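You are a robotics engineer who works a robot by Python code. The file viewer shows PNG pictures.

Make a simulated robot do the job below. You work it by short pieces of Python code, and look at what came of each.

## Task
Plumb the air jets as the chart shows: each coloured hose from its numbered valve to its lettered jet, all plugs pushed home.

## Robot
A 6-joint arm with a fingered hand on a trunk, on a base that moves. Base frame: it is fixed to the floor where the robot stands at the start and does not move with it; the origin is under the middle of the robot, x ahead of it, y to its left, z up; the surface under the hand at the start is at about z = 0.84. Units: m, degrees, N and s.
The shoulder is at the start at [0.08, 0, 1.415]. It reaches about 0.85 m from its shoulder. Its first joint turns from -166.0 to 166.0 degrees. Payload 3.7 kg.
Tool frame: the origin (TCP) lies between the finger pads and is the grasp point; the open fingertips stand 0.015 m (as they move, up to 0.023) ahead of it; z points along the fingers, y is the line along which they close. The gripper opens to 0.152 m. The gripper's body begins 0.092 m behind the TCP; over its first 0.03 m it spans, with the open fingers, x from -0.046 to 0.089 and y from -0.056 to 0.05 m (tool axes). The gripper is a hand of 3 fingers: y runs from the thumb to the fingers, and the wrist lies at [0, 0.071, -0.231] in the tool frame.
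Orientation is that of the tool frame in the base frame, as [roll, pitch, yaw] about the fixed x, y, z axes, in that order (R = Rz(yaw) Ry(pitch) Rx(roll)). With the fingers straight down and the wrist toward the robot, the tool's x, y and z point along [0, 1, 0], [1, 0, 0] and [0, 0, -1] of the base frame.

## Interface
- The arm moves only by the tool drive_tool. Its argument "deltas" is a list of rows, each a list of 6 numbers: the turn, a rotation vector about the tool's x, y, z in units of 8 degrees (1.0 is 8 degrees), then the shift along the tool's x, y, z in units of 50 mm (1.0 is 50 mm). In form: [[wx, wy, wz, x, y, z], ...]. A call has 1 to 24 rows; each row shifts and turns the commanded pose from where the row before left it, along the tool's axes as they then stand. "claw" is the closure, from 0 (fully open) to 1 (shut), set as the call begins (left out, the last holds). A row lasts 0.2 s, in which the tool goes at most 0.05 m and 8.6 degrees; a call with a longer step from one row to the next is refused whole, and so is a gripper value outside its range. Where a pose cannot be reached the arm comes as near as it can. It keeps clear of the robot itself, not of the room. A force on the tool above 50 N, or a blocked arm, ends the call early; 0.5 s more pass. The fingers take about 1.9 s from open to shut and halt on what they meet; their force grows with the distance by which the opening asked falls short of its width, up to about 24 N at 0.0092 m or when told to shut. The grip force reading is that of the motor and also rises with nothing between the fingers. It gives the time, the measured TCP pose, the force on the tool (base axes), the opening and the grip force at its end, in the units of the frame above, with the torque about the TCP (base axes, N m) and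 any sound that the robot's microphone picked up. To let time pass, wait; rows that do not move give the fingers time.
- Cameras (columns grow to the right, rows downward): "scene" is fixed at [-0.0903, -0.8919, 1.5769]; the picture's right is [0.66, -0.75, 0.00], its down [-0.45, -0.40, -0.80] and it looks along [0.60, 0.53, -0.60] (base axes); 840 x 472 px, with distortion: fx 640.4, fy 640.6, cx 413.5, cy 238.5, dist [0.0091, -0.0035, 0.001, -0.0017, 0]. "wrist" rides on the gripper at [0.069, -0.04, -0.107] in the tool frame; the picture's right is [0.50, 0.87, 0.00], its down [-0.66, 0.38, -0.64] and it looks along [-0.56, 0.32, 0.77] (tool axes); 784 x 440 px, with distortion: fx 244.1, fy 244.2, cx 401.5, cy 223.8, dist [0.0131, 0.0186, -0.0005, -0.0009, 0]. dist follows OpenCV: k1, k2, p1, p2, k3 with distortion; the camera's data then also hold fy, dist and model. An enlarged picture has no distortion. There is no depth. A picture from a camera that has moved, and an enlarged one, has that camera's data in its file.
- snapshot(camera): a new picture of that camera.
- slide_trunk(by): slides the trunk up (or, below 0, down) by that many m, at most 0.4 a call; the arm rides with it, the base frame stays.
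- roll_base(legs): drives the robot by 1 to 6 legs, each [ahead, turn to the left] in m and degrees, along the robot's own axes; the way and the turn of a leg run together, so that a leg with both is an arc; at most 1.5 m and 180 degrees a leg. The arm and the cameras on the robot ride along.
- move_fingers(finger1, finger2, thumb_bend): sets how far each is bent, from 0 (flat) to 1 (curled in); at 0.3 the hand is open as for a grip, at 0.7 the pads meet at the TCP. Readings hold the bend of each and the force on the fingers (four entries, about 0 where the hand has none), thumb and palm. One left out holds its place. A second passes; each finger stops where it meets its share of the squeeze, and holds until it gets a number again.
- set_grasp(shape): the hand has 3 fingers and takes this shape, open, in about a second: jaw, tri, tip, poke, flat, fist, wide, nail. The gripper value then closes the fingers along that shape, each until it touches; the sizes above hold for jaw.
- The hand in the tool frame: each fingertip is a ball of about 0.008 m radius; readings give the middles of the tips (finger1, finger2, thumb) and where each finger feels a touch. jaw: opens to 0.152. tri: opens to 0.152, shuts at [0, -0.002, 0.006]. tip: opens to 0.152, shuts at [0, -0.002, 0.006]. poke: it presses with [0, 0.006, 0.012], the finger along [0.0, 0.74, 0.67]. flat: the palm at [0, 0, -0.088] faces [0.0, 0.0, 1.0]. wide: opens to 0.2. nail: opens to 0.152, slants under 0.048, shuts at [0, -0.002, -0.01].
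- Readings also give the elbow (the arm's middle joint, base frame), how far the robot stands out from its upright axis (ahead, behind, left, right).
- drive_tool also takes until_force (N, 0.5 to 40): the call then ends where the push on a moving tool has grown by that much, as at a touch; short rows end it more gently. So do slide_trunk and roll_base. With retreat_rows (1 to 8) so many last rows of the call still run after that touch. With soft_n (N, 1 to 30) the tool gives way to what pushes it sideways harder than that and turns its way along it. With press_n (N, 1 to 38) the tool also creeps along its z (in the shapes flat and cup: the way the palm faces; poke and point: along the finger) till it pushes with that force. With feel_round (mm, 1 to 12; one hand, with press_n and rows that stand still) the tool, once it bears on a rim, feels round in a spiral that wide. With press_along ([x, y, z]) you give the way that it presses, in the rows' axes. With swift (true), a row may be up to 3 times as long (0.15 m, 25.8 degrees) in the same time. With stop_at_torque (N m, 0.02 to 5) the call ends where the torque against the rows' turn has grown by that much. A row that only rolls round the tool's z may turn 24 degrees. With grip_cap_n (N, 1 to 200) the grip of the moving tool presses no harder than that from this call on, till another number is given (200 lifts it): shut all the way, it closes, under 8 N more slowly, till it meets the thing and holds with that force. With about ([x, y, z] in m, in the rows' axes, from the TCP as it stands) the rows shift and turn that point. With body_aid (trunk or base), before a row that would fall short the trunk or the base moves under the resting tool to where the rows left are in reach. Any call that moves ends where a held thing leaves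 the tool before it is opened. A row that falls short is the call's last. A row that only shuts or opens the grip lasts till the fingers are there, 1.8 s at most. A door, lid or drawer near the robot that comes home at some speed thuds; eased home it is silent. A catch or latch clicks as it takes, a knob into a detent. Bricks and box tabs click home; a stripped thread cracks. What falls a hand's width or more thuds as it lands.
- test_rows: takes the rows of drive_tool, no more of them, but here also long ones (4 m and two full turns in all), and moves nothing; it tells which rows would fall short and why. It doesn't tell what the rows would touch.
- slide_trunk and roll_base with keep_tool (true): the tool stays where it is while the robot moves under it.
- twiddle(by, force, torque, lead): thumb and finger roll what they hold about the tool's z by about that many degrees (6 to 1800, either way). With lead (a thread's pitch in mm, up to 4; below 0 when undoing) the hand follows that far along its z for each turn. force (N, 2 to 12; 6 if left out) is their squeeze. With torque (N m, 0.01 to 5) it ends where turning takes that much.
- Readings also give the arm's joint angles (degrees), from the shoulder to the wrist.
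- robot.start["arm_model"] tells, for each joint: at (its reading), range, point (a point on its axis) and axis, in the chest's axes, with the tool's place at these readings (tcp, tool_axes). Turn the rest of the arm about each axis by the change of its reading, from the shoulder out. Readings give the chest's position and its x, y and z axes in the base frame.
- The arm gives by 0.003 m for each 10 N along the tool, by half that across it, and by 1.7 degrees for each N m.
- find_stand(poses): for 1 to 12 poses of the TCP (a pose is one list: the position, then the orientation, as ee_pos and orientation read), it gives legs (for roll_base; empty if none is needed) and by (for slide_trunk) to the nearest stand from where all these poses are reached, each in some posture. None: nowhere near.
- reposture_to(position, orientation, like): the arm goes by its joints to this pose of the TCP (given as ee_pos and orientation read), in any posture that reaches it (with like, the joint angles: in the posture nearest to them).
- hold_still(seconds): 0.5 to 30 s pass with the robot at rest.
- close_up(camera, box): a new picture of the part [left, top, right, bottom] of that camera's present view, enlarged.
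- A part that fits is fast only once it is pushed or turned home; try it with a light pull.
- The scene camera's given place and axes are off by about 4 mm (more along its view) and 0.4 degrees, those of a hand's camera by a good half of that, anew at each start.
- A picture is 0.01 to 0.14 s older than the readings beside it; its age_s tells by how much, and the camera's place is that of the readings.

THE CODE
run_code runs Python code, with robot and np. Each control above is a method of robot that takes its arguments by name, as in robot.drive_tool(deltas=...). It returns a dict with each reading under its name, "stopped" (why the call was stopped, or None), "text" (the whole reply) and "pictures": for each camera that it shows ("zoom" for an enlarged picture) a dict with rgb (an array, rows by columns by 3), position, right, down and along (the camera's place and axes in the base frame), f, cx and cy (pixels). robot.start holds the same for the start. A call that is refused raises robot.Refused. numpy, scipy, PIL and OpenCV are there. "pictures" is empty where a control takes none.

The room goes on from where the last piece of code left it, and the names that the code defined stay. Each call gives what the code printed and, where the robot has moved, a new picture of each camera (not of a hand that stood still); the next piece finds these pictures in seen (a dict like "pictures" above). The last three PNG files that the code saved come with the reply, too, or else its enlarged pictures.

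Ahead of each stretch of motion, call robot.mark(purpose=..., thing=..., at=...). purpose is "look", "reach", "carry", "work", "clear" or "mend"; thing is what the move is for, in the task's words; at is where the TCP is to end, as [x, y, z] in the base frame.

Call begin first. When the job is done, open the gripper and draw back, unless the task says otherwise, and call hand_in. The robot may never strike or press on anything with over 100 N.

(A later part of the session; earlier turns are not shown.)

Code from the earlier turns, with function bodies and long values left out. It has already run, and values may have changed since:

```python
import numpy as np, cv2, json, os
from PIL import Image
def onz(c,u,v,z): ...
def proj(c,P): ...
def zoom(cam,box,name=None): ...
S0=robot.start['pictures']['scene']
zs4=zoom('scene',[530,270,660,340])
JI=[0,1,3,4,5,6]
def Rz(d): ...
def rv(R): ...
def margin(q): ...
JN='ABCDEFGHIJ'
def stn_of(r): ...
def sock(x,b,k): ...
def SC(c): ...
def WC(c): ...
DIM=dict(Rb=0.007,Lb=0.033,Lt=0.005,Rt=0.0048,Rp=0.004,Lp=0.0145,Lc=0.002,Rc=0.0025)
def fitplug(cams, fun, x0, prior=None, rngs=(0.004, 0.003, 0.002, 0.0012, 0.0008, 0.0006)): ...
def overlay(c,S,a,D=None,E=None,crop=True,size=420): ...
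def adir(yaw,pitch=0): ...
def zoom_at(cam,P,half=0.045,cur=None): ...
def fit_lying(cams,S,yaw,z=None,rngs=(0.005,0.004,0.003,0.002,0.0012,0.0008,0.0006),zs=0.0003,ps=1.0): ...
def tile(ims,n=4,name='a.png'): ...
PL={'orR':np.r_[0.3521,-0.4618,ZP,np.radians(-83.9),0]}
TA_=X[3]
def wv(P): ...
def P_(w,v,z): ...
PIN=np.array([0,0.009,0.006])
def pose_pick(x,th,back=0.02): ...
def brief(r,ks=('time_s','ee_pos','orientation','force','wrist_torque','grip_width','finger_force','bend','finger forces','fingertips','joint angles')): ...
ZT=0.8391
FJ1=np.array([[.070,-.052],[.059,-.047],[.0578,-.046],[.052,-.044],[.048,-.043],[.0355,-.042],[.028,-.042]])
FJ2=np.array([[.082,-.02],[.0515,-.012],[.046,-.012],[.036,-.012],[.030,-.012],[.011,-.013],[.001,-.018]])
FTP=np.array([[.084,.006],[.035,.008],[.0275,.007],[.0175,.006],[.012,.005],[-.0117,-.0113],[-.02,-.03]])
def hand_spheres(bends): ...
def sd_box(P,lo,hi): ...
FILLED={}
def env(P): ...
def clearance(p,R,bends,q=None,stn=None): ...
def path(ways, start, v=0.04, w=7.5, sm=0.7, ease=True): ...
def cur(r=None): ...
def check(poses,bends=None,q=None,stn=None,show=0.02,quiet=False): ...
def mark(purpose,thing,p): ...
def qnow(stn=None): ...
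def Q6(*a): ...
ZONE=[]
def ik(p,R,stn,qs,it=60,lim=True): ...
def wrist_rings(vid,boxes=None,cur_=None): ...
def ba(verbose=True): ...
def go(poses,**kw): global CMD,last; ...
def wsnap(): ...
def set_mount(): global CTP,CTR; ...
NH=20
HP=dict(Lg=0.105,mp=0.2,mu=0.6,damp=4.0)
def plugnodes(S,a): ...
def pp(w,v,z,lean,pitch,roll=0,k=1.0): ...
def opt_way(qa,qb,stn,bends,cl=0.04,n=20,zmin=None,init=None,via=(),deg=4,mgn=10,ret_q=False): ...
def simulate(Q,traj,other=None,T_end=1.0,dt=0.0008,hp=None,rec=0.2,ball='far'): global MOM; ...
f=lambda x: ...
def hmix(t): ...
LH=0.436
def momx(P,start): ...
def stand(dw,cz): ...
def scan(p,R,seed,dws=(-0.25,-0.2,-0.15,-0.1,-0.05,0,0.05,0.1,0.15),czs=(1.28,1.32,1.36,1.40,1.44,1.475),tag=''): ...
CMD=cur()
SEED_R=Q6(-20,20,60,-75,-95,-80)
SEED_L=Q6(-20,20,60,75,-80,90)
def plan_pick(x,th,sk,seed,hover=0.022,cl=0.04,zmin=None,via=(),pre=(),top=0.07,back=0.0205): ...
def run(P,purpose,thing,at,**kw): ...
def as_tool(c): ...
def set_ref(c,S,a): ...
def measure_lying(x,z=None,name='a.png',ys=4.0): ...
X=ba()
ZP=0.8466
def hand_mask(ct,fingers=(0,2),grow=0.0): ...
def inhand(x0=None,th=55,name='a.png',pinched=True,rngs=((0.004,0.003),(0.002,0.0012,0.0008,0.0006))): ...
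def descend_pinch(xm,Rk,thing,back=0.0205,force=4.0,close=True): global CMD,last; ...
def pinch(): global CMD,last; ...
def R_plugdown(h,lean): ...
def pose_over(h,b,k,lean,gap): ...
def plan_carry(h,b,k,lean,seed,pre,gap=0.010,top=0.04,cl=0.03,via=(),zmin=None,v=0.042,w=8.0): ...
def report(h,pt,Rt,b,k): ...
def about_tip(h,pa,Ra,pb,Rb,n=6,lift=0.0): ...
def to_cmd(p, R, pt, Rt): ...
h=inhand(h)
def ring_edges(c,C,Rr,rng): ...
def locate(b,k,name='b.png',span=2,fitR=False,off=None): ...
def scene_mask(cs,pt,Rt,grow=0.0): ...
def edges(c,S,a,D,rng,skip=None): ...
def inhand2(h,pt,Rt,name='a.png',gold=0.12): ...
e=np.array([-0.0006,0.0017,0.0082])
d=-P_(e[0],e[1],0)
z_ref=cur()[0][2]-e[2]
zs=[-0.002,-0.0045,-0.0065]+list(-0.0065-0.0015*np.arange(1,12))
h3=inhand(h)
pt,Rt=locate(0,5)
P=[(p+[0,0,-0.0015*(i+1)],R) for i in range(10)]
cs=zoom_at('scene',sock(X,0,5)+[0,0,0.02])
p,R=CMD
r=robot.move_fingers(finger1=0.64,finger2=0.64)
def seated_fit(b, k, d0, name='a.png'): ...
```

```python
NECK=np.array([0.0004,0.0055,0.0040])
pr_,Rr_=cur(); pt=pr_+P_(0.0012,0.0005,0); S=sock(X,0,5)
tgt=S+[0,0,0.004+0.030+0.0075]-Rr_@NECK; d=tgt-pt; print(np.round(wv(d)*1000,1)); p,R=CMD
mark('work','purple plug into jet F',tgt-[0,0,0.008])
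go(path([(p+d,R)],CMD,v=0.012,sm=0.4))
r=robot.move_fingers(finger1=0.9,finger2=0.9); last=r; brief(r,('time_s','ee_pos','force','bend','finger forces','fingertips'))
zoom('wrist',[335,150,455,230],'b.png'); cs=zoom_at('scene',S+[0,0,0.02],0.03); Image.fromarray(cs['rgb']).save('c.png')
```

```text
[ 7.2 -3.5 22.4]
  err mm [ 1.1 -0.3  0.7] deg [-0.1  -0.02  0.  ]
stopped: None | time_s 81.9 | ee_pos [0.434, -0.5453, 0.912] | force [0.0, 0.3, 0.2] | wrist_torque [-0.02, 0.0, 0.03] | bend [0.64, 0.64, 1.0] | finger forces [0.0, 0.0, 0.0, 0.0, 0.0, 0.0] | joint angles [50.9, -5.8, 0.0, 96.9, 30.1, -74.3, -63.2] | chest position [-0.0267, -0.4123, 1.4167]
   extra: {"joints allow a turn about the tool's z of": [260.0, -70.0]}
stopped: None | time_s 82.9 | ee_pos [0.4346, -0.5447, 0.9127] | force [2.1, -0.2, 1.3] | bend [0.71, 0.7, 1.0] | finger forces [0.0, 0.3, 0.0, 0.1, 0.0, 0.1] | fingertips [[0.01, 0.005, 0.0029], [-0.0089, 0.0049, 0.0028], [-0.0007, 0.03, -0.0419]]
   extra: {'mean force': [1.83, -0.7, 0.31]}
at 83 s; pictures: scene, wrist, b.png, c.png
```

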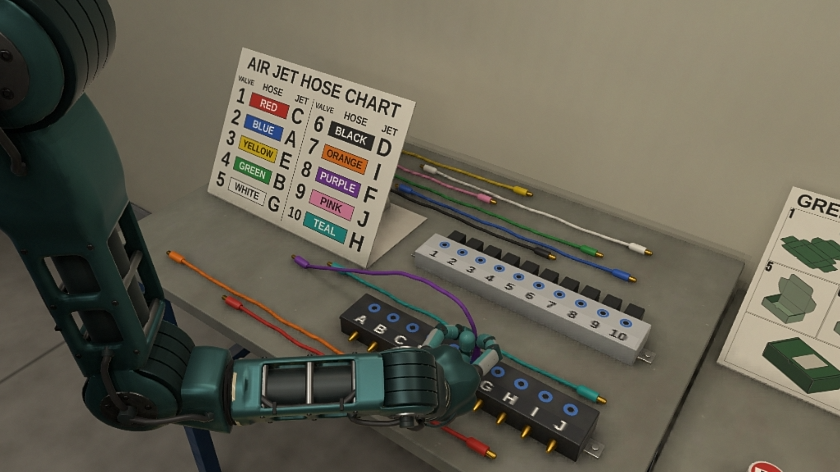

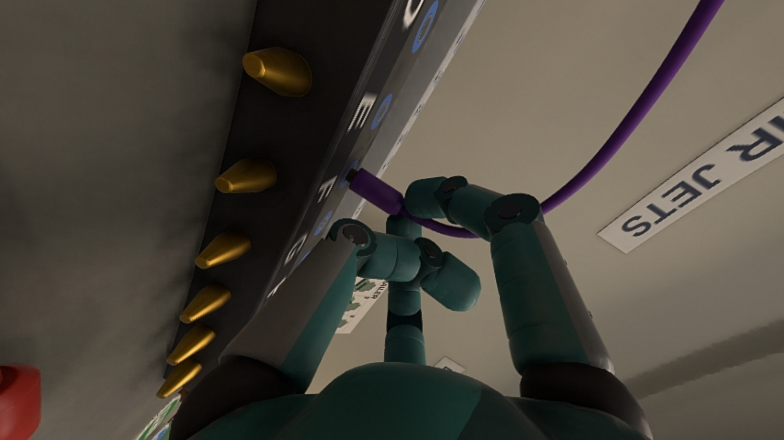

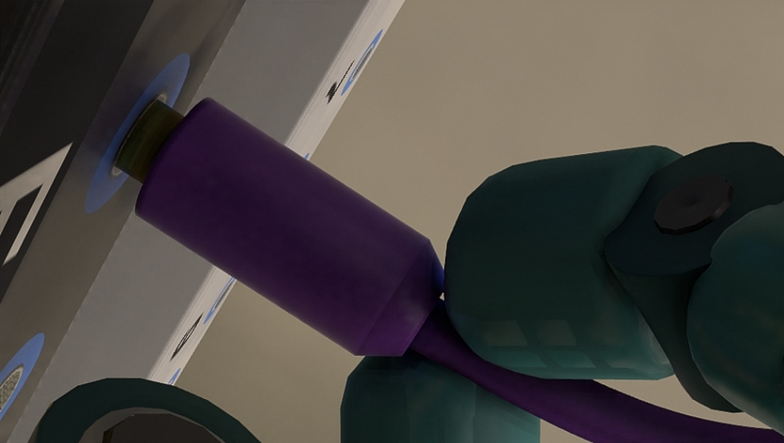

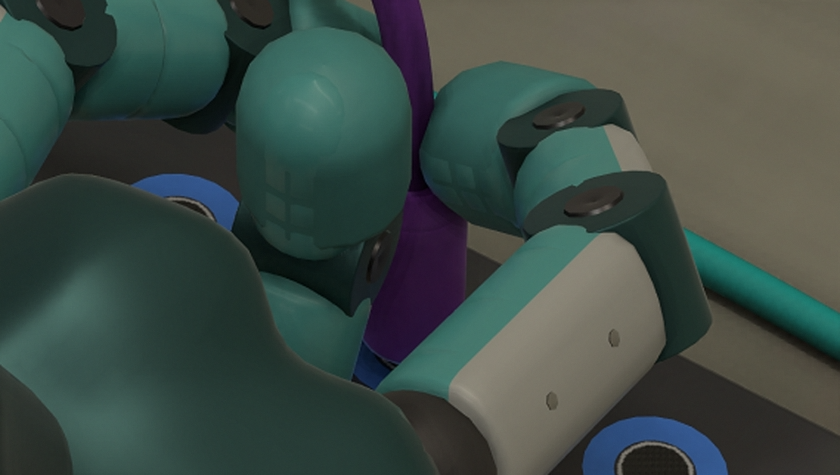

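```python
p,R=CMD; z0=cur()[0][2]
P=[(p+[0,0,-0.002*(i+1)],R) for i in range(11)]
mark('work','purple plug into jet F',p+[0,0,-0.008])
r=go(P,until_force=22.0); print(r['text']); print('went down mm',(z0-r['ee_pos'][2])*1000)
zoom('wrist',[335,150,455,230],'b.png'); cs=zoom_at('scene',S+[0,0,0.02],0.03); Image.fromarray(cs['rgb']).save('c.png')
```

```text
err mm [ 4.5 -4.1 18.3] deg [-0.47 -1.87  0.11]
stopped: stopped in row 10: the force on the tool changed by as much as was asked; the commanded pose now lies on the row's line, as far along as the tool got | time_s 85.4 | ee_pos [0.4374, -0.5491, 0.9076] | force [0.8, 1.1, 6.0] | wrist_torque [0.0, -0.01, 0.04] | bend [0.71, 0.7, 1.0] | finger forces [2.1, 0.7, 0.0, 0.0, 0.1, 0.1] | joint angles [51.1, -5.3, 0.0, 94.0, 31.7, -71.0, -65.5] | chest position [-0.0269, -0.411, 1.4162]
   extra: {'touch': [[0.0049, 0.0004, 0.0031], [-0.0042, 0.001, 0.0042], None], "joints allow a turn about the tool's z of": [260.0, -70.0], 'heard': 'snap', 'stopped in row 10': "the force on the tool changed by as much as was asked; the commanded pose now lies on the row's line, as far along as the tool got"}
time_s: 85.4
ee_pos: [0.4374, -0.5491, 0.9076]
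orientation: [104.1, 0.9, 103.8]
force: [0.8, 1.1, 6.0]
wrist_torque: [0.0, -0.01, 0.04]
grip_width: 0.0355
finger_force: 1.4
shape: fingers
bend: [0.71, 0.7, 1.0]
finger forces: [2.1, 0.7, 0.0, 0.0, 0.1, 0.1]
fingertips: [[0.0085, 0.0057, 0.0019], [-0.0089, 0.0049, 0.0028], [-0.0003, 0.0292, -0.0412]]
touch: [[0.0049, 0.0004, 0.0031], [-0.0042, 0.001, 0.0042], -]
joint angles: [51.1, -5.3, 0.0, 94.0, 31.7, -71.0, -65.5]
elbow: [0.0556, -0.4073, 1.0751]
joints allow a turn about the tool's z of: [260.0, -70.0]
trunk travel left (down, up): [-0.777, 0.063]
robot x, y, heading: [-0.0257, -0.4107, 5.5]
stands out: [0.467, 0.268, 0.304, 0.304]
chest position: [-0.0269, -0.411, 1.4162]
chest axes: [[0.9956, 0.0932, 0.0007], [-0.0932, 0.9956, -0.0005], [-0.0007, 0.0004, 1.0]]
heard: snap
stopped in row 10: the force on the tool changed by as much as was asked; the commanded pose now lies on the row's line, as far along as the tool got
went down mm 5.099999999999993
at 86 s; pictures: scene, wrist, b.png, c.png
```

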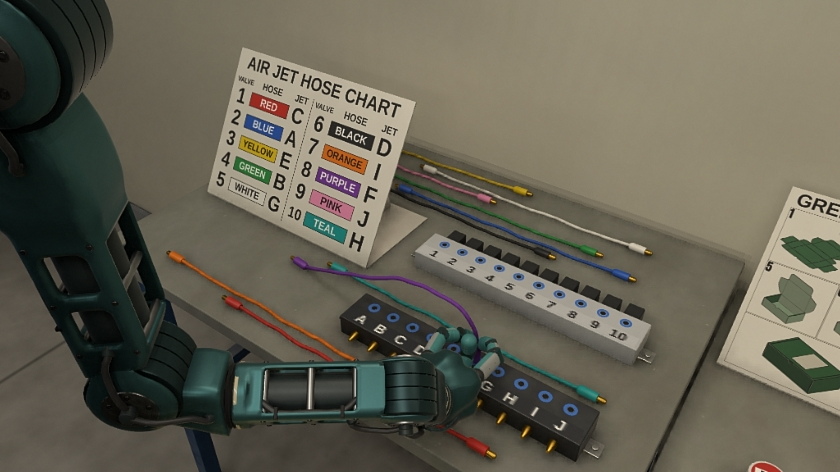

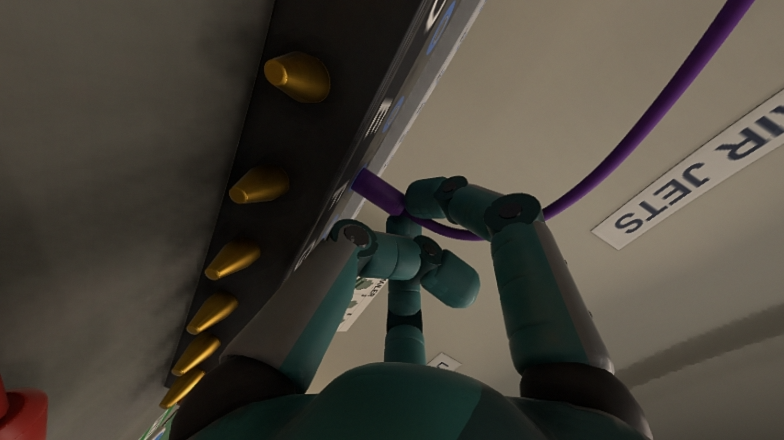

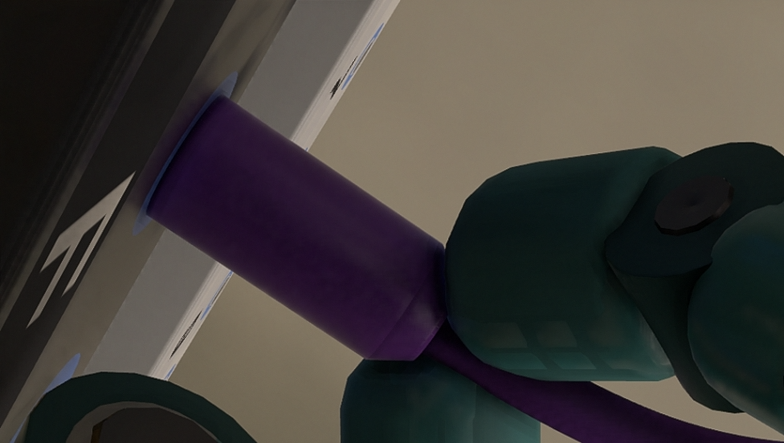

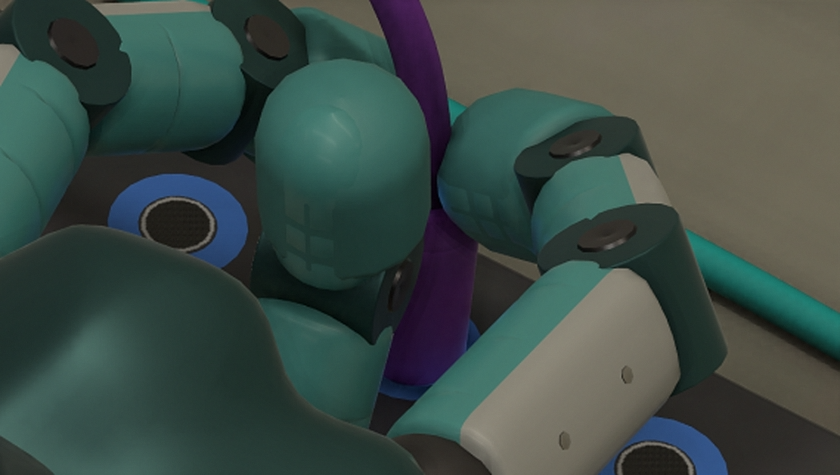

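```python
FILLED[(0,5)]='purple'
TH=74; FJ1[-1]=[0.027,-0.0455]; FJ2[-1]=[-0.005,-0.033]; FTP[-1]=[-0.029,-0.042]
H74=np.r_[0.0004,-0.010,0.0165,74,0]
stn=stn_of(last)
def standw(w,cz):
    b=wv(np.array([stn[0],stn[1],0])); dw=w-b[0]; return (stn[0]+dw*np.cos(np.radians(stn[2])),stn[1]+dw*np.sin(np.radians(stn[2])),stn[2],cz)
def scan(p,R,seed,ws=(-0.15,-0.07,0.0,0.07,0.14,0.2,0.26),czs=(1.26,1.30,1.34,1.38,1.42,1.46),tag=''):
    row=[]; ql=None
    for w in ws:
        s=''
        for cz in czs:
            q,e=ik(p,R,standw(w,cz),seed,it=25,lim=False); m=min(margin(q),q[3]-20)
            s+='.' if e>1e-4 or m<1 else str(min(9,int(m/2)))
            if s[-1]!='.': ql=q
        row.append(s)
    print('%-14s'%tag,' '.join(row),None if ql is None else np.round(ql[JI]).astype(int))
print(' '*14,' '.join('%+.2f '%w for w in (-0.15,-0.07,0.0,0.07,0.14,0.2,0.26)))
for k in ('teR','redR','bkR','blR','grR','whR','pkR','yeR'): scan(*pose_pick(PL[k],74),SEED_R,tag=k)
for k,x in (('puL',np.r_[P_(0.42,0.17,ZP),TA_+1.57]),('teL2',np.r_[P_(0.47,0.35,ZP),TA_+1.9]),('orL',PL['orL']),('redL',PL['redL'])): scan(*pose_pick(x,74),SEED_L,tag=k)
for w,v,a in ((0.75,0.72,-10),(0.76,0.6,10),(0.76,0.45,20)): scan(*pose_pick(np.r_[P_(w,v,ZP),TA_+np.radians(a)],74),Q6(20,30,50,40,-20,120),tag='farL %.2f %d'%(v,a))
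for k in (0,4,9): scan(*pose_over(H74,0,k,180,0.02),Q6(30,0,90,20,-80,-50),tag='jet '+JN[k])
for k,lean in ((0,15),(0,-20),(1,15),(2,10),(3,5),(5,0),(7,0),(7,20),(8,0),(8,15),(9,0)): scan(*pose_over(H74,1,k,lean,0.02),Q6(20,40,40,-10,-105,150 if lean>=0 else -160),tag='valve %d %d'%(k+1,lean))
for lean in (200,225,250,270): scan(*pose_over(H74,1,9,lean,0.02),Q6(40,30,50,20,-90,-110),tag='valve 10 %d'%lean)
```

```text
-0.15  -0.07  +0.00  +0.07  +0.14  +0.20  +0.26 
teR            9..... 99993. 999999 999999 999999 899999 589999 [  61  -11   96  -40  -39 -130]
redR           999999 999999 699999 159999 .26999 ...... ...... [  62  -26  106  -43  -35 -127]
bkR            ...... ...... ...... 92.... 68992. 468999 247999 [ -1  13  68 -56 -86 -82]
blR            ...... ...... ...... ...... 997... 99999. 999999 [ 19  23  51 -59 -66 -88]
grR            ...... ...... ...... ...... 99.... 99993. 899999 [  8  27  46 -59 -73 -80]
whR            ...... ...... ...... ...... ...... 9..... 9999.. [ 15  40  39 -58 -72 -89]
pkR            ...... ...... ...... ...... ...... 25.... ..25.. [ -22   37   45  -52 -103  -71]
yeR            ...... ...... ...... ...... ...... ...... 471... [-15  52  23 -54 -92 -70]
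puL            9999.. 999999 899999 899999 589999 148999 .26999 [-51 -28 107  51 -43 113]
teL2           ...... ..21.. ....36 .....3 .....0 ...... ...... [  14    3   82   49 -114   65]
orL            99999. 999999 999999 799999 245799 .....0 ...... [-86  -4  89   8 -29 170]
redL           899999 899999 589999 048999 .15999 ...... ...... [-58 -30 108  48 -37 119]
farL 0.72 -10  ...... ...... ...... 99.... 99994. 999999 999999 [ 46  19  59  51 -40 114]
farL 0.60 10   ...... ...... ...... 999... 999991 999999 999999 [ 37  11  71  52 -51 109]
farL 0.45 20   ...... ...... 94.... 99993. 999999 999999 999999 [ 17   1  83  46 -45 121]
jet A          699999 048999 .05999 ..3899 ..0..6 ...... ...... [  6 -53 110   9 -23 -13]
jet E          899999 489999 158999 .37999 ...379 ....15 .....2 [ 140  -11   95   22 -110 -138]
jet J          899999 589999 158999 .25899 ..2599 ...369 ...159 [ 118   14   65   30  -96 -119]
valve 1 15     ...... ...... ...... ...... ...... ...... ...... None
valve 1 -20    ...... ...... ...... ...... ...... ...2.. ....11 [   8   37   25    6  -96 -170]
valve 2 15     ...... ...... ...... ...... ...... ...1.. ....11 [ -4  38  23  -6 -95 170]
valve 3 10     ...... ...... ...... ...... ...... ...... ....2. [   3   31   47   -8 -111  166]
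valve 4 5      ...... ...... ...... ...... ...... ...... ....3. [  10   34   41   -9 -108  164]
valve 6 0      ...... ...... ...... ...... ...... ...... ...1.. [  21   38   43  -13 -112  157]
valve 8 0      ...... ...... ...... ...... ...... ...... ..1... [  28   45   38  -17 -112  149]
valve 8 20     ...... ...... ...... ...... ...... ..1... ...25. [ 21  40  30 -22 -96 141]
valve 9 0      ...... ...... ...... ...... ...... ...... ...... None
valve 9 15     ...... ...... ...... ...... ...... ...... ..15.. [  27   44   30  -22 -100  139]
valve 10 0     ...... ...... ...... ...... ...... ...... ...... None
valve 10 200   ...... 96.... 9997.. 58999. 158999 .25999 ..2699 [  84   21   54   33  -86 -110]
valve 10 225   ...... ...... ...... 7..... 158... .157.. ..26.. [  79   37   45   28 -101 -124]
valve 10 250   ...... ...... ...... ...... ...... ...... .0.... [  72   57   22   21 -106 -142]
valve 10 270   ...... ...... ...... ...... ...... ...... ...... None
at 86 s; pictures: none, as the robot has not moved
```

```python
def best_cz(p,R,seed,w=0.27,czs=np.arange(1.24,1.481,0.01)):
    b=(-99,None,None); q=seed
    for cz in czs:
        q,e=ik(p,R,standw(w,cz),seed,it=25,lim=False); m=min(margin(q),q[3]-20)
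        if e<1e-4 and m>b[0]: b=(m,cz,q)
    return b
bn=[0.69,0.69,1.0]
for k in range(10):
    row=[]
    for lean in (-25,-10,0,10,20,30):
        s=''
        for th in (74,67):
            Hh=H74.copy(); Hh[3]=th; p,R=pose_over(Hh,1,k,lean,0.008); bs=[best_cz(p,R,Q6(20,40,40,-10,-105,sg*160),czs=np.arange(1.28,1.481,0.02)) for sg in (1,-1)]; m,cz,q=max(bs,key=lambda t:t[0])
            s+=('%3d' % m+('+' if q[6]>0 else '-') if q is not None else '  . ')
        row.append('%3d:%s%s'%(lean,s,'%.2f'%cz if cz else '    '))
    print('valve %2d'%(k+1),' | '.join(row))
sv=dict(FILLED); FILLED.update({(1,3):'x',(1,5):'x'})
for lean in (-30,-20,-10,0,10,20,30):
    o=[]
    for gap,b in ((-0.007,bn),(-0.007,[0.645,0.645,1])):
        p,R=pose_over(H74,1,4,lean,gap); o.append({a:(round(float(c[0]),4),c[1]) for a,c in clearance(p,R,b).items() if c[0]<0.012})
    print(lean,o)
FILLED.clear(); FILLED.update(sv)
```

```text
valve  1 -25:  5-  6-1.46 | -10: -1-  0-1.42 |   0: -6- -6-1.40 |  10: -3+ -3+1.40 |  20:  1+  2+1.44 |  30:  6+  7+1.46
valve  2 -25:  1-  2-1.44 | -10: -6- -6-1.40 |   0: -3+ -3+1.40 |  10:  1+  1+1.42 |  20:  5+  6+1.46 |  30:  9+ 11+1.48
valve  3 -25: -2- -2-1.40 | -10: -4+ -4+1.40 |   0:  0+  1+1.42 |  10:  5+  6+1.44 |  20: 10+ 11+1.46 |  30: 14+ 16+1.48
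valve  4 -25: -7- -7-1.38 | -10:  0+  0+1.42 |   0:  4+  5+1.44 |  10:  9+ 10+1.46 |  20: 12+ 15+1.48 |  30: 16+ 17+1.48
valve  5 -25: -4+ -3+1.38 | -10:  3+  4+1.42 |   0:  8+ 10+1.44 |  10: 10+ 15+1.46 |  20: 14+ 19+1.48 |  30: 18+ 19+1.48
valve  6 -25:  0+  0+1.38 | -10:  6+  8+1.42 |   0: 10+ 13+1.44 |  10: 13+ 17+1.46 |  20: 15+ 17+1.46 |  30: 17+ 21+1.48
valve  7 -25:  2+  3+1.38 | -10:  7+ 11+1.40 |   0:  9+ 15+1.42 |  10: 12+ 18+1.44 |  20: 14+ 21+1.46 |  30: 17+ 24+1.48
valve  8 -25:  2+  6+1.36 | -10:  1+ 12+1.38 |   0:  8+ 15+1.40 |  10: 11+ 17+1.42 |  20: 12+ 19+1.44 |  30: 18+ 22+1.46
valve  9 -25:  .   3+1.30 | -10:  0+  8+1.34 |   0:  5+  9+1.36 |  10: 11+ 16+1.40 |  20: 12+ 18+1.42 |  30: 20+ 21+1.44
valve 10 -25:  .   .      | -10:  .   8+1.30 |   0:  3+  9+1.34 |  10:  7+ 12+1.36 |  20: 13+ 19+1.40 |  30: 19+ 20+1.42
-30 [{'coils': (-0.0006, 'f3.0'), 'plug6': (-0.0044, 'f1.1')}, {'coils': (-0.0006, 'f3.0'), 'plug6': (-0.0037, 'f1.tip')}]
-20 [{'coils': (0.002, 'f3.0'), 'plug6': (-0.0018, 'f1.1')}, {'coils': (0.002, 'f3.0'), 'plug4': (0.0097, 'f2.tip'), 'plug6': (-0.0035, 'f1.tip')}]
-10 [{'coils': (0.0039, 'f3.0'), 'plug4': (0.0118, 'f2.tip'), 'plug6': (0.0026, 'f1.1')}, {'coils': (0.0039, 'f3.0'), 'plug4': (0.0057, 'f2.tip'), 'plug6': (-0.0014, 'f1.tip')}]
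0 [{'coils': (0.0046, 'f3.0'), 'plug4': (0.0072, 'f2.1'), 'plug6': (0.0076, 'f1.1')}, {'coils': (0.0046, 'f3.0'), 'plug4': (0.002, 'f2.tip'), 'plug6': (0.0026, 'f1.tip')}]
10 [{'coils': (0.0038, 'f3.0'), 'plug4': (0.0021, 'f2.1')}, {'coils': (0.0038, 'f3.0'), 'plug4': (-0.0018, 'f2.tip'), 'plug6': (0.0063, 'f1.tip')}]
20 [{'coils': (0.0018, 'f3.0'), 'plug4': (-0.0023, 'f2.1')}, {'coils': (0.0018, 'f3.0'), 'plug4': (-0.0037, 'f2.tip'), 'plug6': (0.0101, 'f1.tip')}]
30 [{'coils': (-0.0007, 'f3.0'), 'plug4': (-0.0046, 'f2.1')}, {'coils': (-0.0007, 'f3.0'), 'plug4': (-0.0037, 'f2.tip')}]
at 86 s; pictures: none, as the robot has not moved
```

```python
cS=SC(robot.snapshot(camera='scene')['pictures']['scene']); cW=WC(wsnap())
zL=zoom_at('scene',onz(cS,300,262,ZP)); xL,info,ims=fit_lying([zL],onz(cS,296,260,ZP),TA_+1.57); print('purple loose plug',wv(xL[:3]),np.degrees(xL[3]-TA_),info['med'])
def rest_shape(A,B,ballB,bulge=(0,0,1),Lg=None,T=1.5):
    # A,B=(S,a) in w,v,z ; both plugs fixed ; ballB: hose hinges at B
    a0=plugnodes(*A); b0=plugnodes(*B)[::-1]; t=np.linspace(0,1,NH+1)[:,None]; best=None; bl=np.array(bulge,float)
    for k in np.linspace(0.02,1.0,50):
        c1=a0[2]-A[1]*k*0.4; c2=b0[0]-(B[1]*k*0.4 if not ballB else (b0[0]-a0[2])*0.3)
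        tt=np.linspace(0,1,200)[:,None]; C=(1-tt)**3*a0[2]+3*tt*(1-tt)**2*c1+3*tt**2*(1-tt)*c2+tt**3*b0[0]+np.sin(np.pi*tt)**2*bl*0.02; s=np.r_[0,np.cumsum(np.linalg.norm(np.diff(C,axis=0),axis=1))]
        if best is None or abs(s[-1]-LH)<best[0]: best=(abs(s[-1]-LH),np.stack([np.interp(t[:,0]*s[-1],s,C[:,j]) for j in range(3)],1))
    Q=np.vstack([a0[:2],best[1],b0[1:]])
    return simulate(Q,[(0,)+tuple(A)],other=B,T_end=T,hp=dict(HP,Lg=Lg or HP['Lg'],damp=8),ball='far' if ballB else 'none')[0]
def show_hoses(curves,name='a.png',box=(250,130,700,440),wrist=True):
    z=SC(zoom('scene',box)); ims=[]
    for c in ([z,WC(wsnap())] if wrist else [z]):
        im=c['rgb'].copy()
        for Q,col in curves:
            P=np.array([P_(*q) for q in Q]); P=P[(P-c['position'])@c['along']>0.02]
            if len(P)>1: cv2.polylines(im,[np.clip(proj(c,P),-3000,3000).astype(np.int32)],False,col,1,cv2.LINE_AA)
        ims.append(cv2.resize(im,(840,475)))
    Image.fromarray(np.vstack(ims)).save(name)
DOWN=np.array([0,0,-1.])
A=(wv(sock(X,0,5)),DOWN); B=(wv(xL[:3]),wv(adir(xL[3])))
cs_=[(rest_shape(A,B,True,(1,0,0),Lg),col) for Lg,col in ((0.10,(255,0,0)),(0.125,(255,255,0)),(0.15,(0,255,0)))]
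show_hoses(cs_); print([np.round(Q[Q[:,2].argmax()],3) for Q,c in cs_])
```

```text
purple loose plug [0.4205 0.1903 0.8466] 82.52340556743785 0.07024086947176425
[array([0.409, 0.532, 0.953]), array([0.4  , 0.516, 0.972]), array([0.391, 0.493, 0.976])]
at 87 s; pictures: a.png
```

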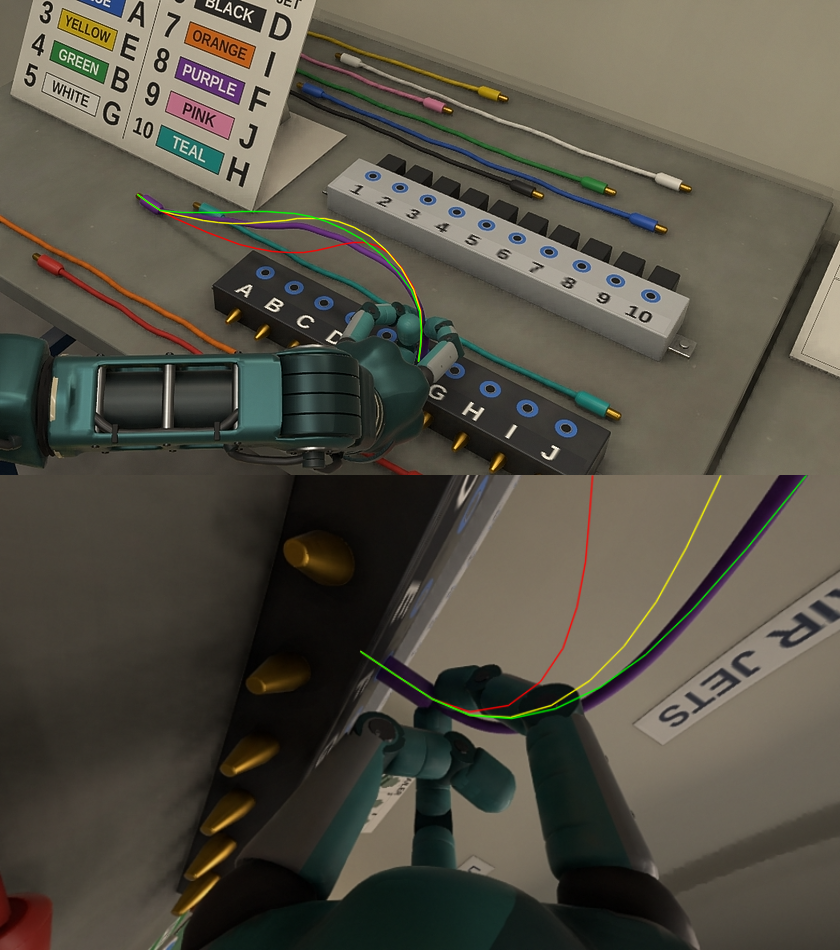

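```python
HP['Lg']=0.14
HOSES={'purple':rest_shape(A,B,True,(1,0,0))}
_env0=env
def env(P):
    o=_env0(P); Q=wv(P)
    for k,N in HOSES.items():
        M=np.vstack([N,(N[1:]+N[:-1])/2]); o['h_'+k]=np.sqrt(((Q[:,None,:]-M[None])**2).sum(2).min(1))-0.004
    return o
def open_fingers(b=0.64):
    global last
    r=robot.move_fingers(finger1=b,finger2=b); last=r; brief(r,('time_s','ee_pos','force','bend','finger forces'))
def roll(d):
    global last,CMD
    r=robot.roll_base(legs=[[float(d),0]]); last=r; brief(r,('time_s','ee_pos','robot x, y, heading','chest position')); CMD=cur(); s=stn_of(last); print('  base w,v',wv(np.array([s[0],s[1],0]))[:2],'heading %.1f'%s[2])
def fwd(): return adir(np.radians(stn_of(last)[2]))
def refit_scene(x,name=None):
    c=zoom_at('scene',x[:3]); xx,info,im=fit_lying([c],x[:3],x[3]); print('scene:',wv(xx[:3]),'yaw %.1f'%np.degrees(xx[3]-TA_),info['n'],'%.3f'%info['med'])
    if name: tile(im,name=name)
    return xx
xT=refit_scene(PL['teR'])
for dw in (0,0.004,0.008,0.012):
    p,R=pose_pick(xT,74); print(dw,{a:(round(float(c[0]),4),c[1]) for a,c in clearance(p+P_(dw,0,0.0025),R,[0.64,0.64,1]).items() if c[0]<0.02})
pk,Rk=pose_pick(xT,74); D=0.14; stn=stn_of(last)
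top=pk+P_(0.005,0,0.085)-fwd()*D
p,R=CMD; out=(p+P_(-0.035,0.0,0.02),R,0.7); qa=ik(out[0],R,stn,qnow())[0]; qb,e=ik(top,Rk,stn,SEED_R); print(qb,e)
W=[out]+opt_way(qa,qb,stn,[0.64,0.64,1],cl=0.035); P=path(W,CMD,v=0.046,w=8.2); q,mm,em,wo=check(P,[0.64,0.64,1])
check([(top+fwd()*d,Rk) for d in (D,)],[0.64,0.64,1],q=q,stn=(stn[0]+D*fwd()[0],stn[1]+D*fwd()[1],stn[2],stn[3]),show=0.05)
if mm>1:
    mark('clear','purple plug in jet F',out[0]); open_fingers(0.64)
    run(P,'reach','teal hose plug',pk); roll(D)
```

```text
scene: [0.4467 0.7514 0.8466] yaw -90.4 [112] 0.032
0 {'table': (0.0036, 'f1.tip'), 'jets': (-0.0065, 'f1.1')}
0.004 {'table': (0.0036, 'f1.tip'), 'jets': (-0.0025, 'f1.1')}
0.008 {'table': (0.0036, 'f1.tip'), 'jets': (0.0004, 'f1.1')}
0.012 {'table': (0.0036, 'f1.tip'), 'jets': (0.0034, 'f1.1')}
[  32.8459   11.6219    0.       98.0139  -45.7028  -76.2737 -125.5916] 2.1468586613832473e-06
rows 18 ikerr 0.0000 margin 27 (8, [51, 3, 106, -3, -88, -96]) max dq 5 end [33, 12, 98, -46, -76, -126] {'plugF': (0.011, 'f1.tip', 0), 'h_purple': (0.0045, 'f1.tip', 0)}
rows 1 ikerr 0.0000 margin 39 (0, [33, 12, 98, -46, -76, -126]) max dq 0 end [33, 12, 98, -46, -76, -126] {}
stopped: None | time_s 87.8 | ee_pos [0.437, -0.5467, 0.905] | force [0.2, -0.2, -0.8] | bend [0.64, 0.64, 1.0] | finger forces [0.0, 0.0, 0.0, 0.1, 0.0, 0.1]
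   extra: {'mean force': [0.0, 0.18, 1.54]}
  err mm [-0.3  1.9 -1.6] deg [0.43 0.75 0.09]
stopped: None | time_s 91.9 | ee_pos [0.3855, -0.6992, 0.9402] | force [-0.2, -0.2, 0.4] | wrist_torque [0.0, -0.02, 0.0] | bend [0.64, 0.64, 1.0] | finger forces [0.0, 0.1, 0.0, 0.1, 0.0, 0.1] | joint angles [32.5, 11.7, 0.0, 97.6, -45.8, -76.8, -125.7] | chest position [-0.0275, -0.4113, 1.4169]
   extra: {"joints allow a turn about the tool's z of": [60.0, -40.0]}
stopped: None | time_s 93.6 | ee_pos [0.5255, -0.6878, 0.9387] | robot x, y, heading [0.1123, -0.4016, 5.2] | chest position [0.1148, -0.3996, 1.4157]
  base w,v [0.0731 0.4093] heading 5.2
at 94 s; pictures: scene, wrist, 221_zoom.png
```

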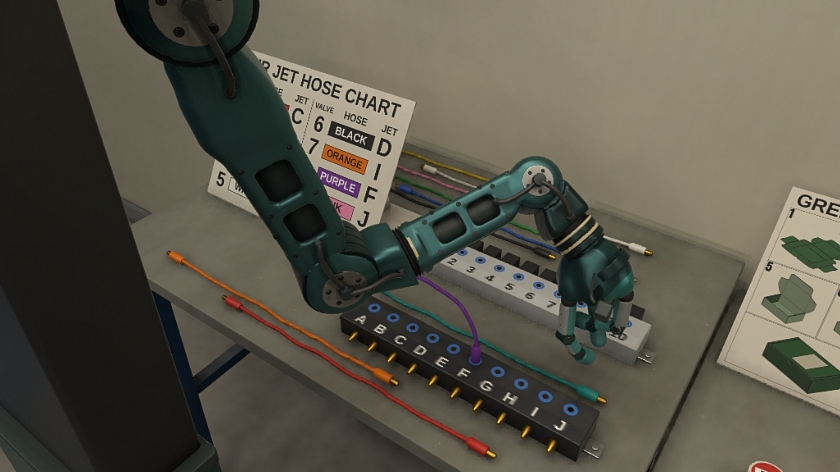

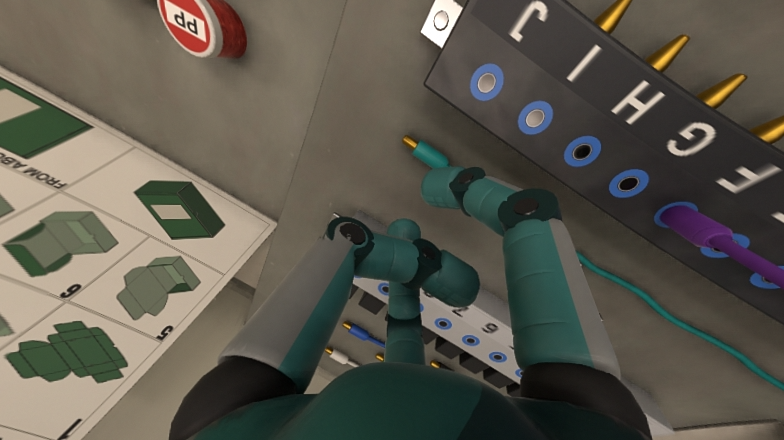

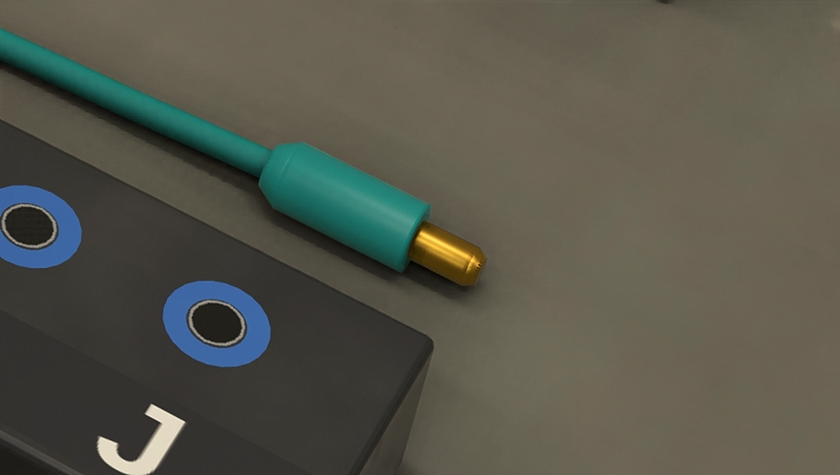

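```python
print(wrist_rings(4)); X=ba(); set_mount()
xm=measure_lying(xT)
c=SC(zoom('scene',[560,380,630,430],'b.png')); cw=WC(wsnap())
print('edge by wrist',wv(onz(cw,424,83,X[2])),wv(onz(cw,560,181,X[2])),'front',wv(onz(cw,466,3,X[2])))
print('sockets',wv(sock(X,0,0)),wv(sock(X,1,0)),wv(sock(X,1,9)))
print('table edge',wv(onz(cw,347,0,ZT)),wv(onz(cw,290,190,ZT)),'poster corner',wv(onz(cw,277,224,ZT)),'jar',wv(onz(cw,225,45,ZT)))
cS=SC(S0); print('valve block top corners',[wv(onz(SC(zs4),u,v,X[6])) for u,v in ((783,367),(5,255))],'coil',[wv(onz(SC(zs4),u,v,0.873)) for u,v in ((742,265),(650,226))])
```

```text
[(0, 6), (0, 7), (0, 8), (0, 9), (1, 4), (1, 5), (1, 6)]
blocks [ 0.4379 -0.5264  0.8776  0.1017  0.6364 -0.5061  0.8775  0.1019  0.0369] 
 sd [0.0008 0.0007 0.0015 0.0016 0.001  0.0008 0.0015 0.0016 0.0001]
scene [0.0002 0.0036 0.004 ] [-0.1881  0.2404 -0.1064]
wrist [-0.0012  0.0001 -0.0017] [0.0559 0.0323 0.1926] sd [0.0006 0.0007 0.0015]
rms 0.3026094966420345 views [[-0.9, 0.0, 0.0], [0.3, 0.2, -0.1], [0.5, -0.1, -1.2], [0.1, -0.0, 0.3], [-0.4, -0.0, 0.6]]
plug [0.4457 0.7507 0.8467] yaw -90.1 shift mm [-1.   0.5  0.1] [105] 0.062
edge by wrist [0.4003 0.7668 0.8776] [0.4011 0.6554 0.8776] front [0.3589 0.7672 0.8776]
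sockets [0.3817 0.4025 0.8776] [0.5812 0.4026 0.8775] [0.5809 0.7349 0.8775]
table edge [0.3914 0.8449 0.8391] [0.5669 0.8436 0.8391] poster corner [0.6245 0.8458 0.8391] jar [0.4693 0.9287 0.8391]
valve block top corners [array([0.5993, 0.7682, 0.8775]), array([0.5259, 0.6014, 0.8775])] coil [array([0.633 , 0.7473, 0.873 ]), array([0.6333, 0.724 , 0.873 ])]
at 94 s; pictures: a.png, b.png
```

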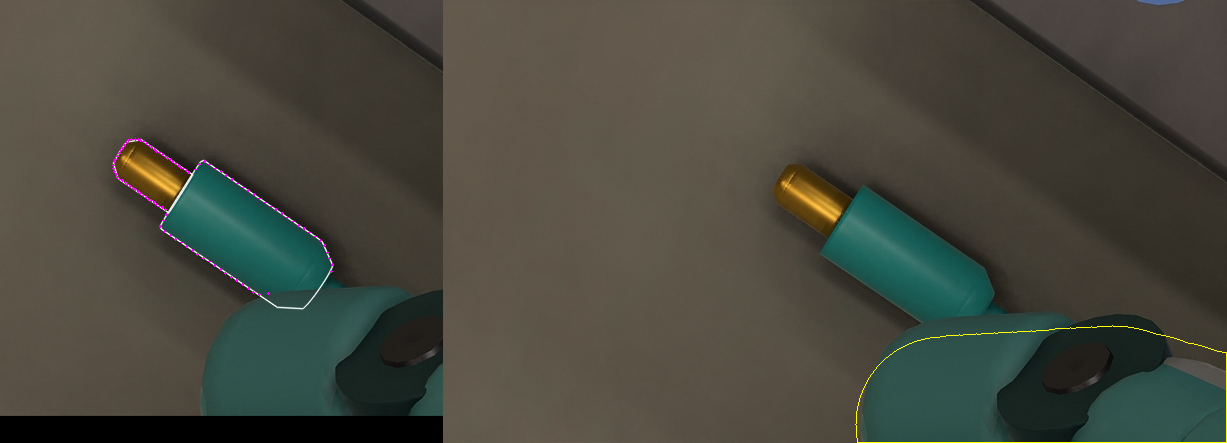

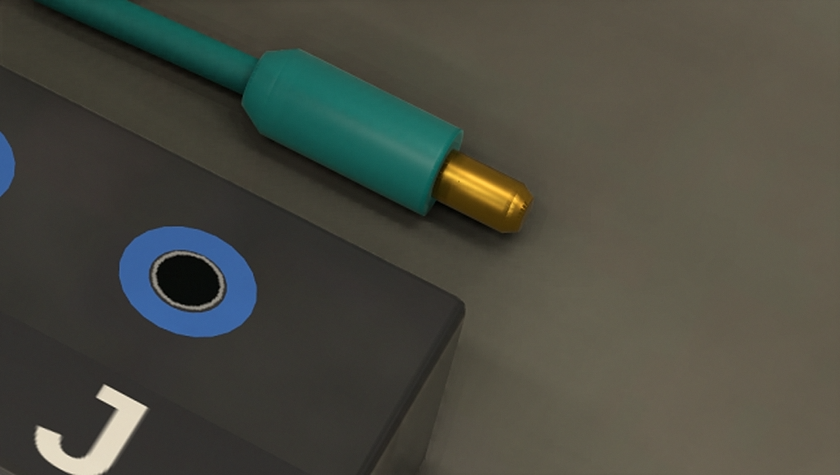

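```python
import inspect
s=robot.snapshot(camera='scene')['pictures']['scene']; w=robot.snapshot(camera='wrist')['pictures']['wrist']
Image.fromarray(s['rgb']).resize((1680,944),Image.LANCZOS).save('a.png'); Image.fromarray(w['rgb']).resize((1568,880),Image.LANCZOS).save('b.png')
print(cur(), CMD, xm, wv(xm[:3]), H74, PIN, last['bend'], qnow(), stn_of(last))
print(ZONE)
```

```text
(array([ 0.5255, -0.6878,  0.9387]), array([[-0.9955, -0.0938,  0.0141],
       [-0.0941,  0.9572, -0.2738],
       [ 0.0122, -0.2739, -0.9617]])) (array([ 0.5255, -0.6878,  0.9387]), array([[-0.9955, -0.0938,  0.0141],
       [-0.0941,  0.9572, -0.2738],
       [ 0.0122, -0.2739, -0.9617]])) [ 0.5205 -0.701   0.8467 -1.4688  0.0002] [0.4457 0.7507 0.8467] [ 0.0004 -0.01    0.0165 74.      0.    ] [0.    0.009 0.006] [0.64, 0.64, 1.0] [  32.39     11.4908    0.       97.6582  -46.1511  -76.6067 -125.4831] (0.1148, -0.3996, np.float64(5.221404319825038), 1.4157)
[]
at 94 s; pictures: a.png, b.png
```

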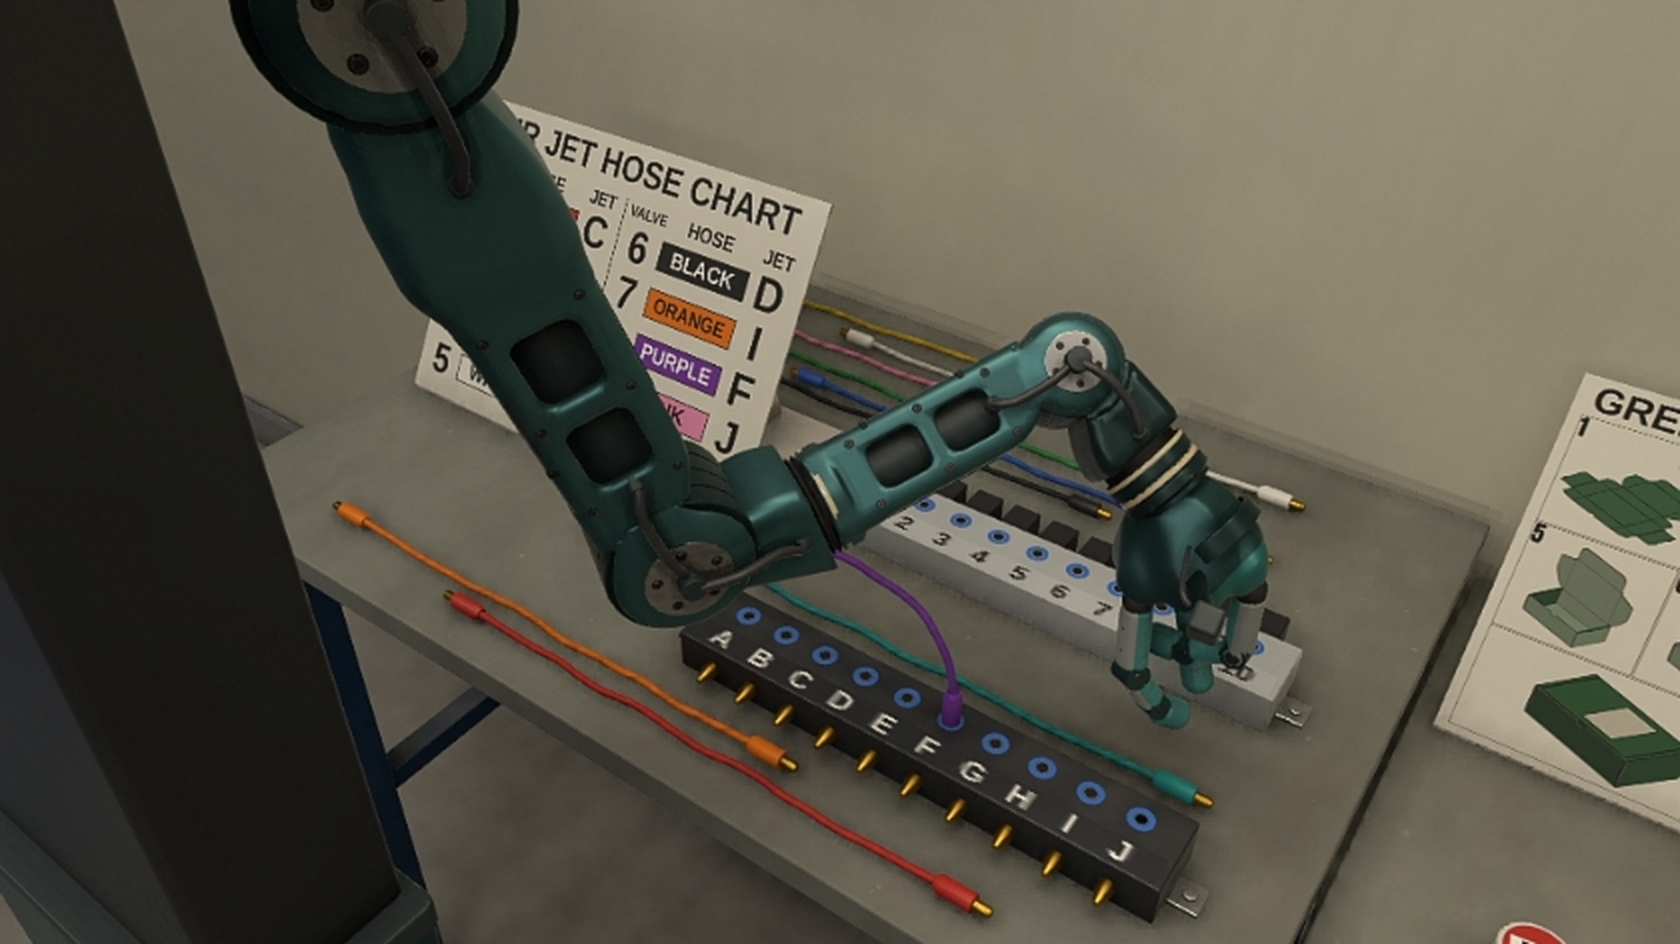

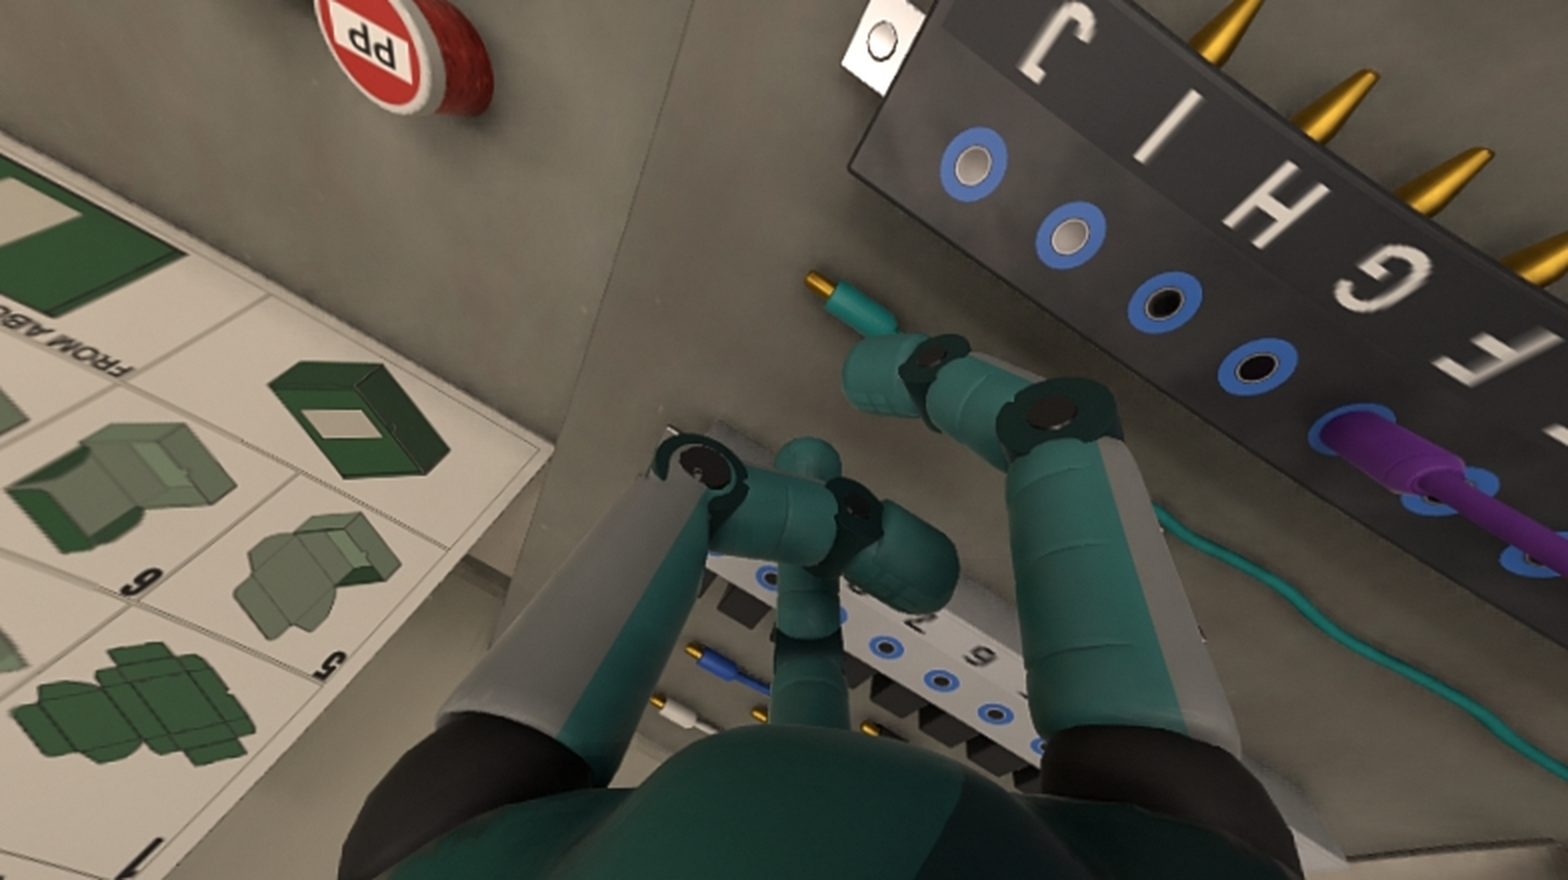

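```python
_envA=_env0
def _env0(P):
    o=_envA(P); Q=wv(P); o['jets']=sd_box(Q,[0.347,0.374,ZT],[0.401,0.769,0.8757]); return o
pk,Rk_=pose_pick(xm,74,0.0205); print(np.degrees(rv(Rk@Rk_.T)))
Wd=P_(1,0,0)-P_(0,0,0); Vd=P_(0,1,0)-P_(0,0,0)
for off in (0,0.002,0.0035,0.005):
    out=[]
    for dz in (0.05,0.04,0.03,0.022,0.015,0.01,0.005,0):
        c=clearance(pk+Wd*off+[0,0,dz],Rk,last['bend']); out.append('%.4f %s'%c['jets'])
    print(off,out)
print(last['fingertips'])
for b in (0.64,0.65,0.66,0.68):
    S,N=hand_spheres([b,b,1]); print(b,S[9],[ '%.4f'%clearance(pk+[0,0,dz],Rk,[b,b,1])['jets'][0] for dz in (0.022,0.01,0)])
```

```text
[ 0.     -0.     -0.3391]
0 ['0.0265 f1.tip', '0.0181 f1.tip', '0.0097 f1.1', '0.0038 f1.1', '0.0007 f1.1', '-0.0017 f1.1', '-0.0042 f1.1', '-0.0052 f1.1']
0.002 ['0.0275 f1.tip', '0.0193 f1.tip', '0.0109 f1.1', '0.0054 f1.1', '0.0027 f1.1', '-0.0001 f1.1', '-0.0023 f1.1', '-0.0042 f1.1']
0.0035 ['0.0283 f1.tip', '0.0201 f1.1', '0.0119 f1.1', '0.0067 f1.1', '0.0042 f1.1', '0.0011 f1.1', '-0.0008 f1.1', '-0.0032 f1.1']
0.005 ['0.0291 f1.tip', '0.0208 f1.1', '0.0129 f1.1', '0.0080 f1.1', '0.0054 f1.1', '0.0024 f1.1', '0.0007 f1.1', '-0.0021 f1.1']
[[0.0166, 0.0099, 0.0058], [-0.0173, 0.0104, 0.0057], [0.0002, 0.0285, -0.04]]
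0.64 [0.0169 0.0098 0.0062 0.008 ] ['0.0038', '-0.0017', '-0.0052']
0.65 [0.0152 0.0088 0.006  0.008 ] ['0.0053', '-0.0005', '-0.0046']
0.66 [0.0128 0.0074 0.0055 0.008 ] ['0.0077', '0.0015', '-0.0034']
0.68 [0.0092 0.0053 0.004  0.008 ] ['0.0111', '0.0044', '-0.0012']
at 94 s; pictures: none, as the robot has not moved
```

```python
for dz in (0.014,0.012,0.01,0.008,0.006,0.004,0.002,0,-0.001):
    for off in np.arange(0,0.02,0.0005):
        if clearance(pk+Wd*off+[0,0,dz],Rk,last['bend'])['jets'][0]>0.0003: break
    print(dz,round(off,4))
P=path([(pk+Wd*0.002+[0,0,0.022],Rk)],CMD,v=0.03); check(P)
run(P,'reach','teal hose plug',pk,until_force=6) if False else run(P,'reach','teal hose plug',pk)
xm=measure_lying(xm)
```

```text
0.014 0.0
0.012 0.001
0.01 0.003
0.008 0.004
0.006 0.0045
0.004 0.005
0.002 0.0065
0 0.008
-0.001 0.0085
rows 4 ikerr 0.0000 margin 40 (0, [32, 11, 96, -47, -75, -124]) max dq 3 end [33, 9, 87, -49, -67, -116] {'jets': (0.0054, 'f1.1', 3)}
  err mm [-2.6  1.2  0.7] deg [-0.01  0.1  -0.21]
stopped: None | time_s 94.9 | ee_pos [0.5185, -0.6861, 0.8796] | force [0.2, 0.7, 0.2] | wrist_torque [0.0, 0.0, -0.02] | bend [0.64, 0.64, 0.99] | finger forces [0.1, 0.0, 0.0, 0.0, 0.1, 0.0] | joint angles [32.8, 9.6, 0.0, 87.2, -48.8, -67.6, -115.5] | chest position [0.113, -0.3983, 1.4172]
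   extra: {"joints allow a turn about the tool's z of": [90.0, -40.0]}
plug [0.4457 0.751  0.8466] yaw -90.3 shift mm [ 0.  -0.3 -0. ] [98] 0.058
at 95 s; pictures: scene, wrist, a.png
```

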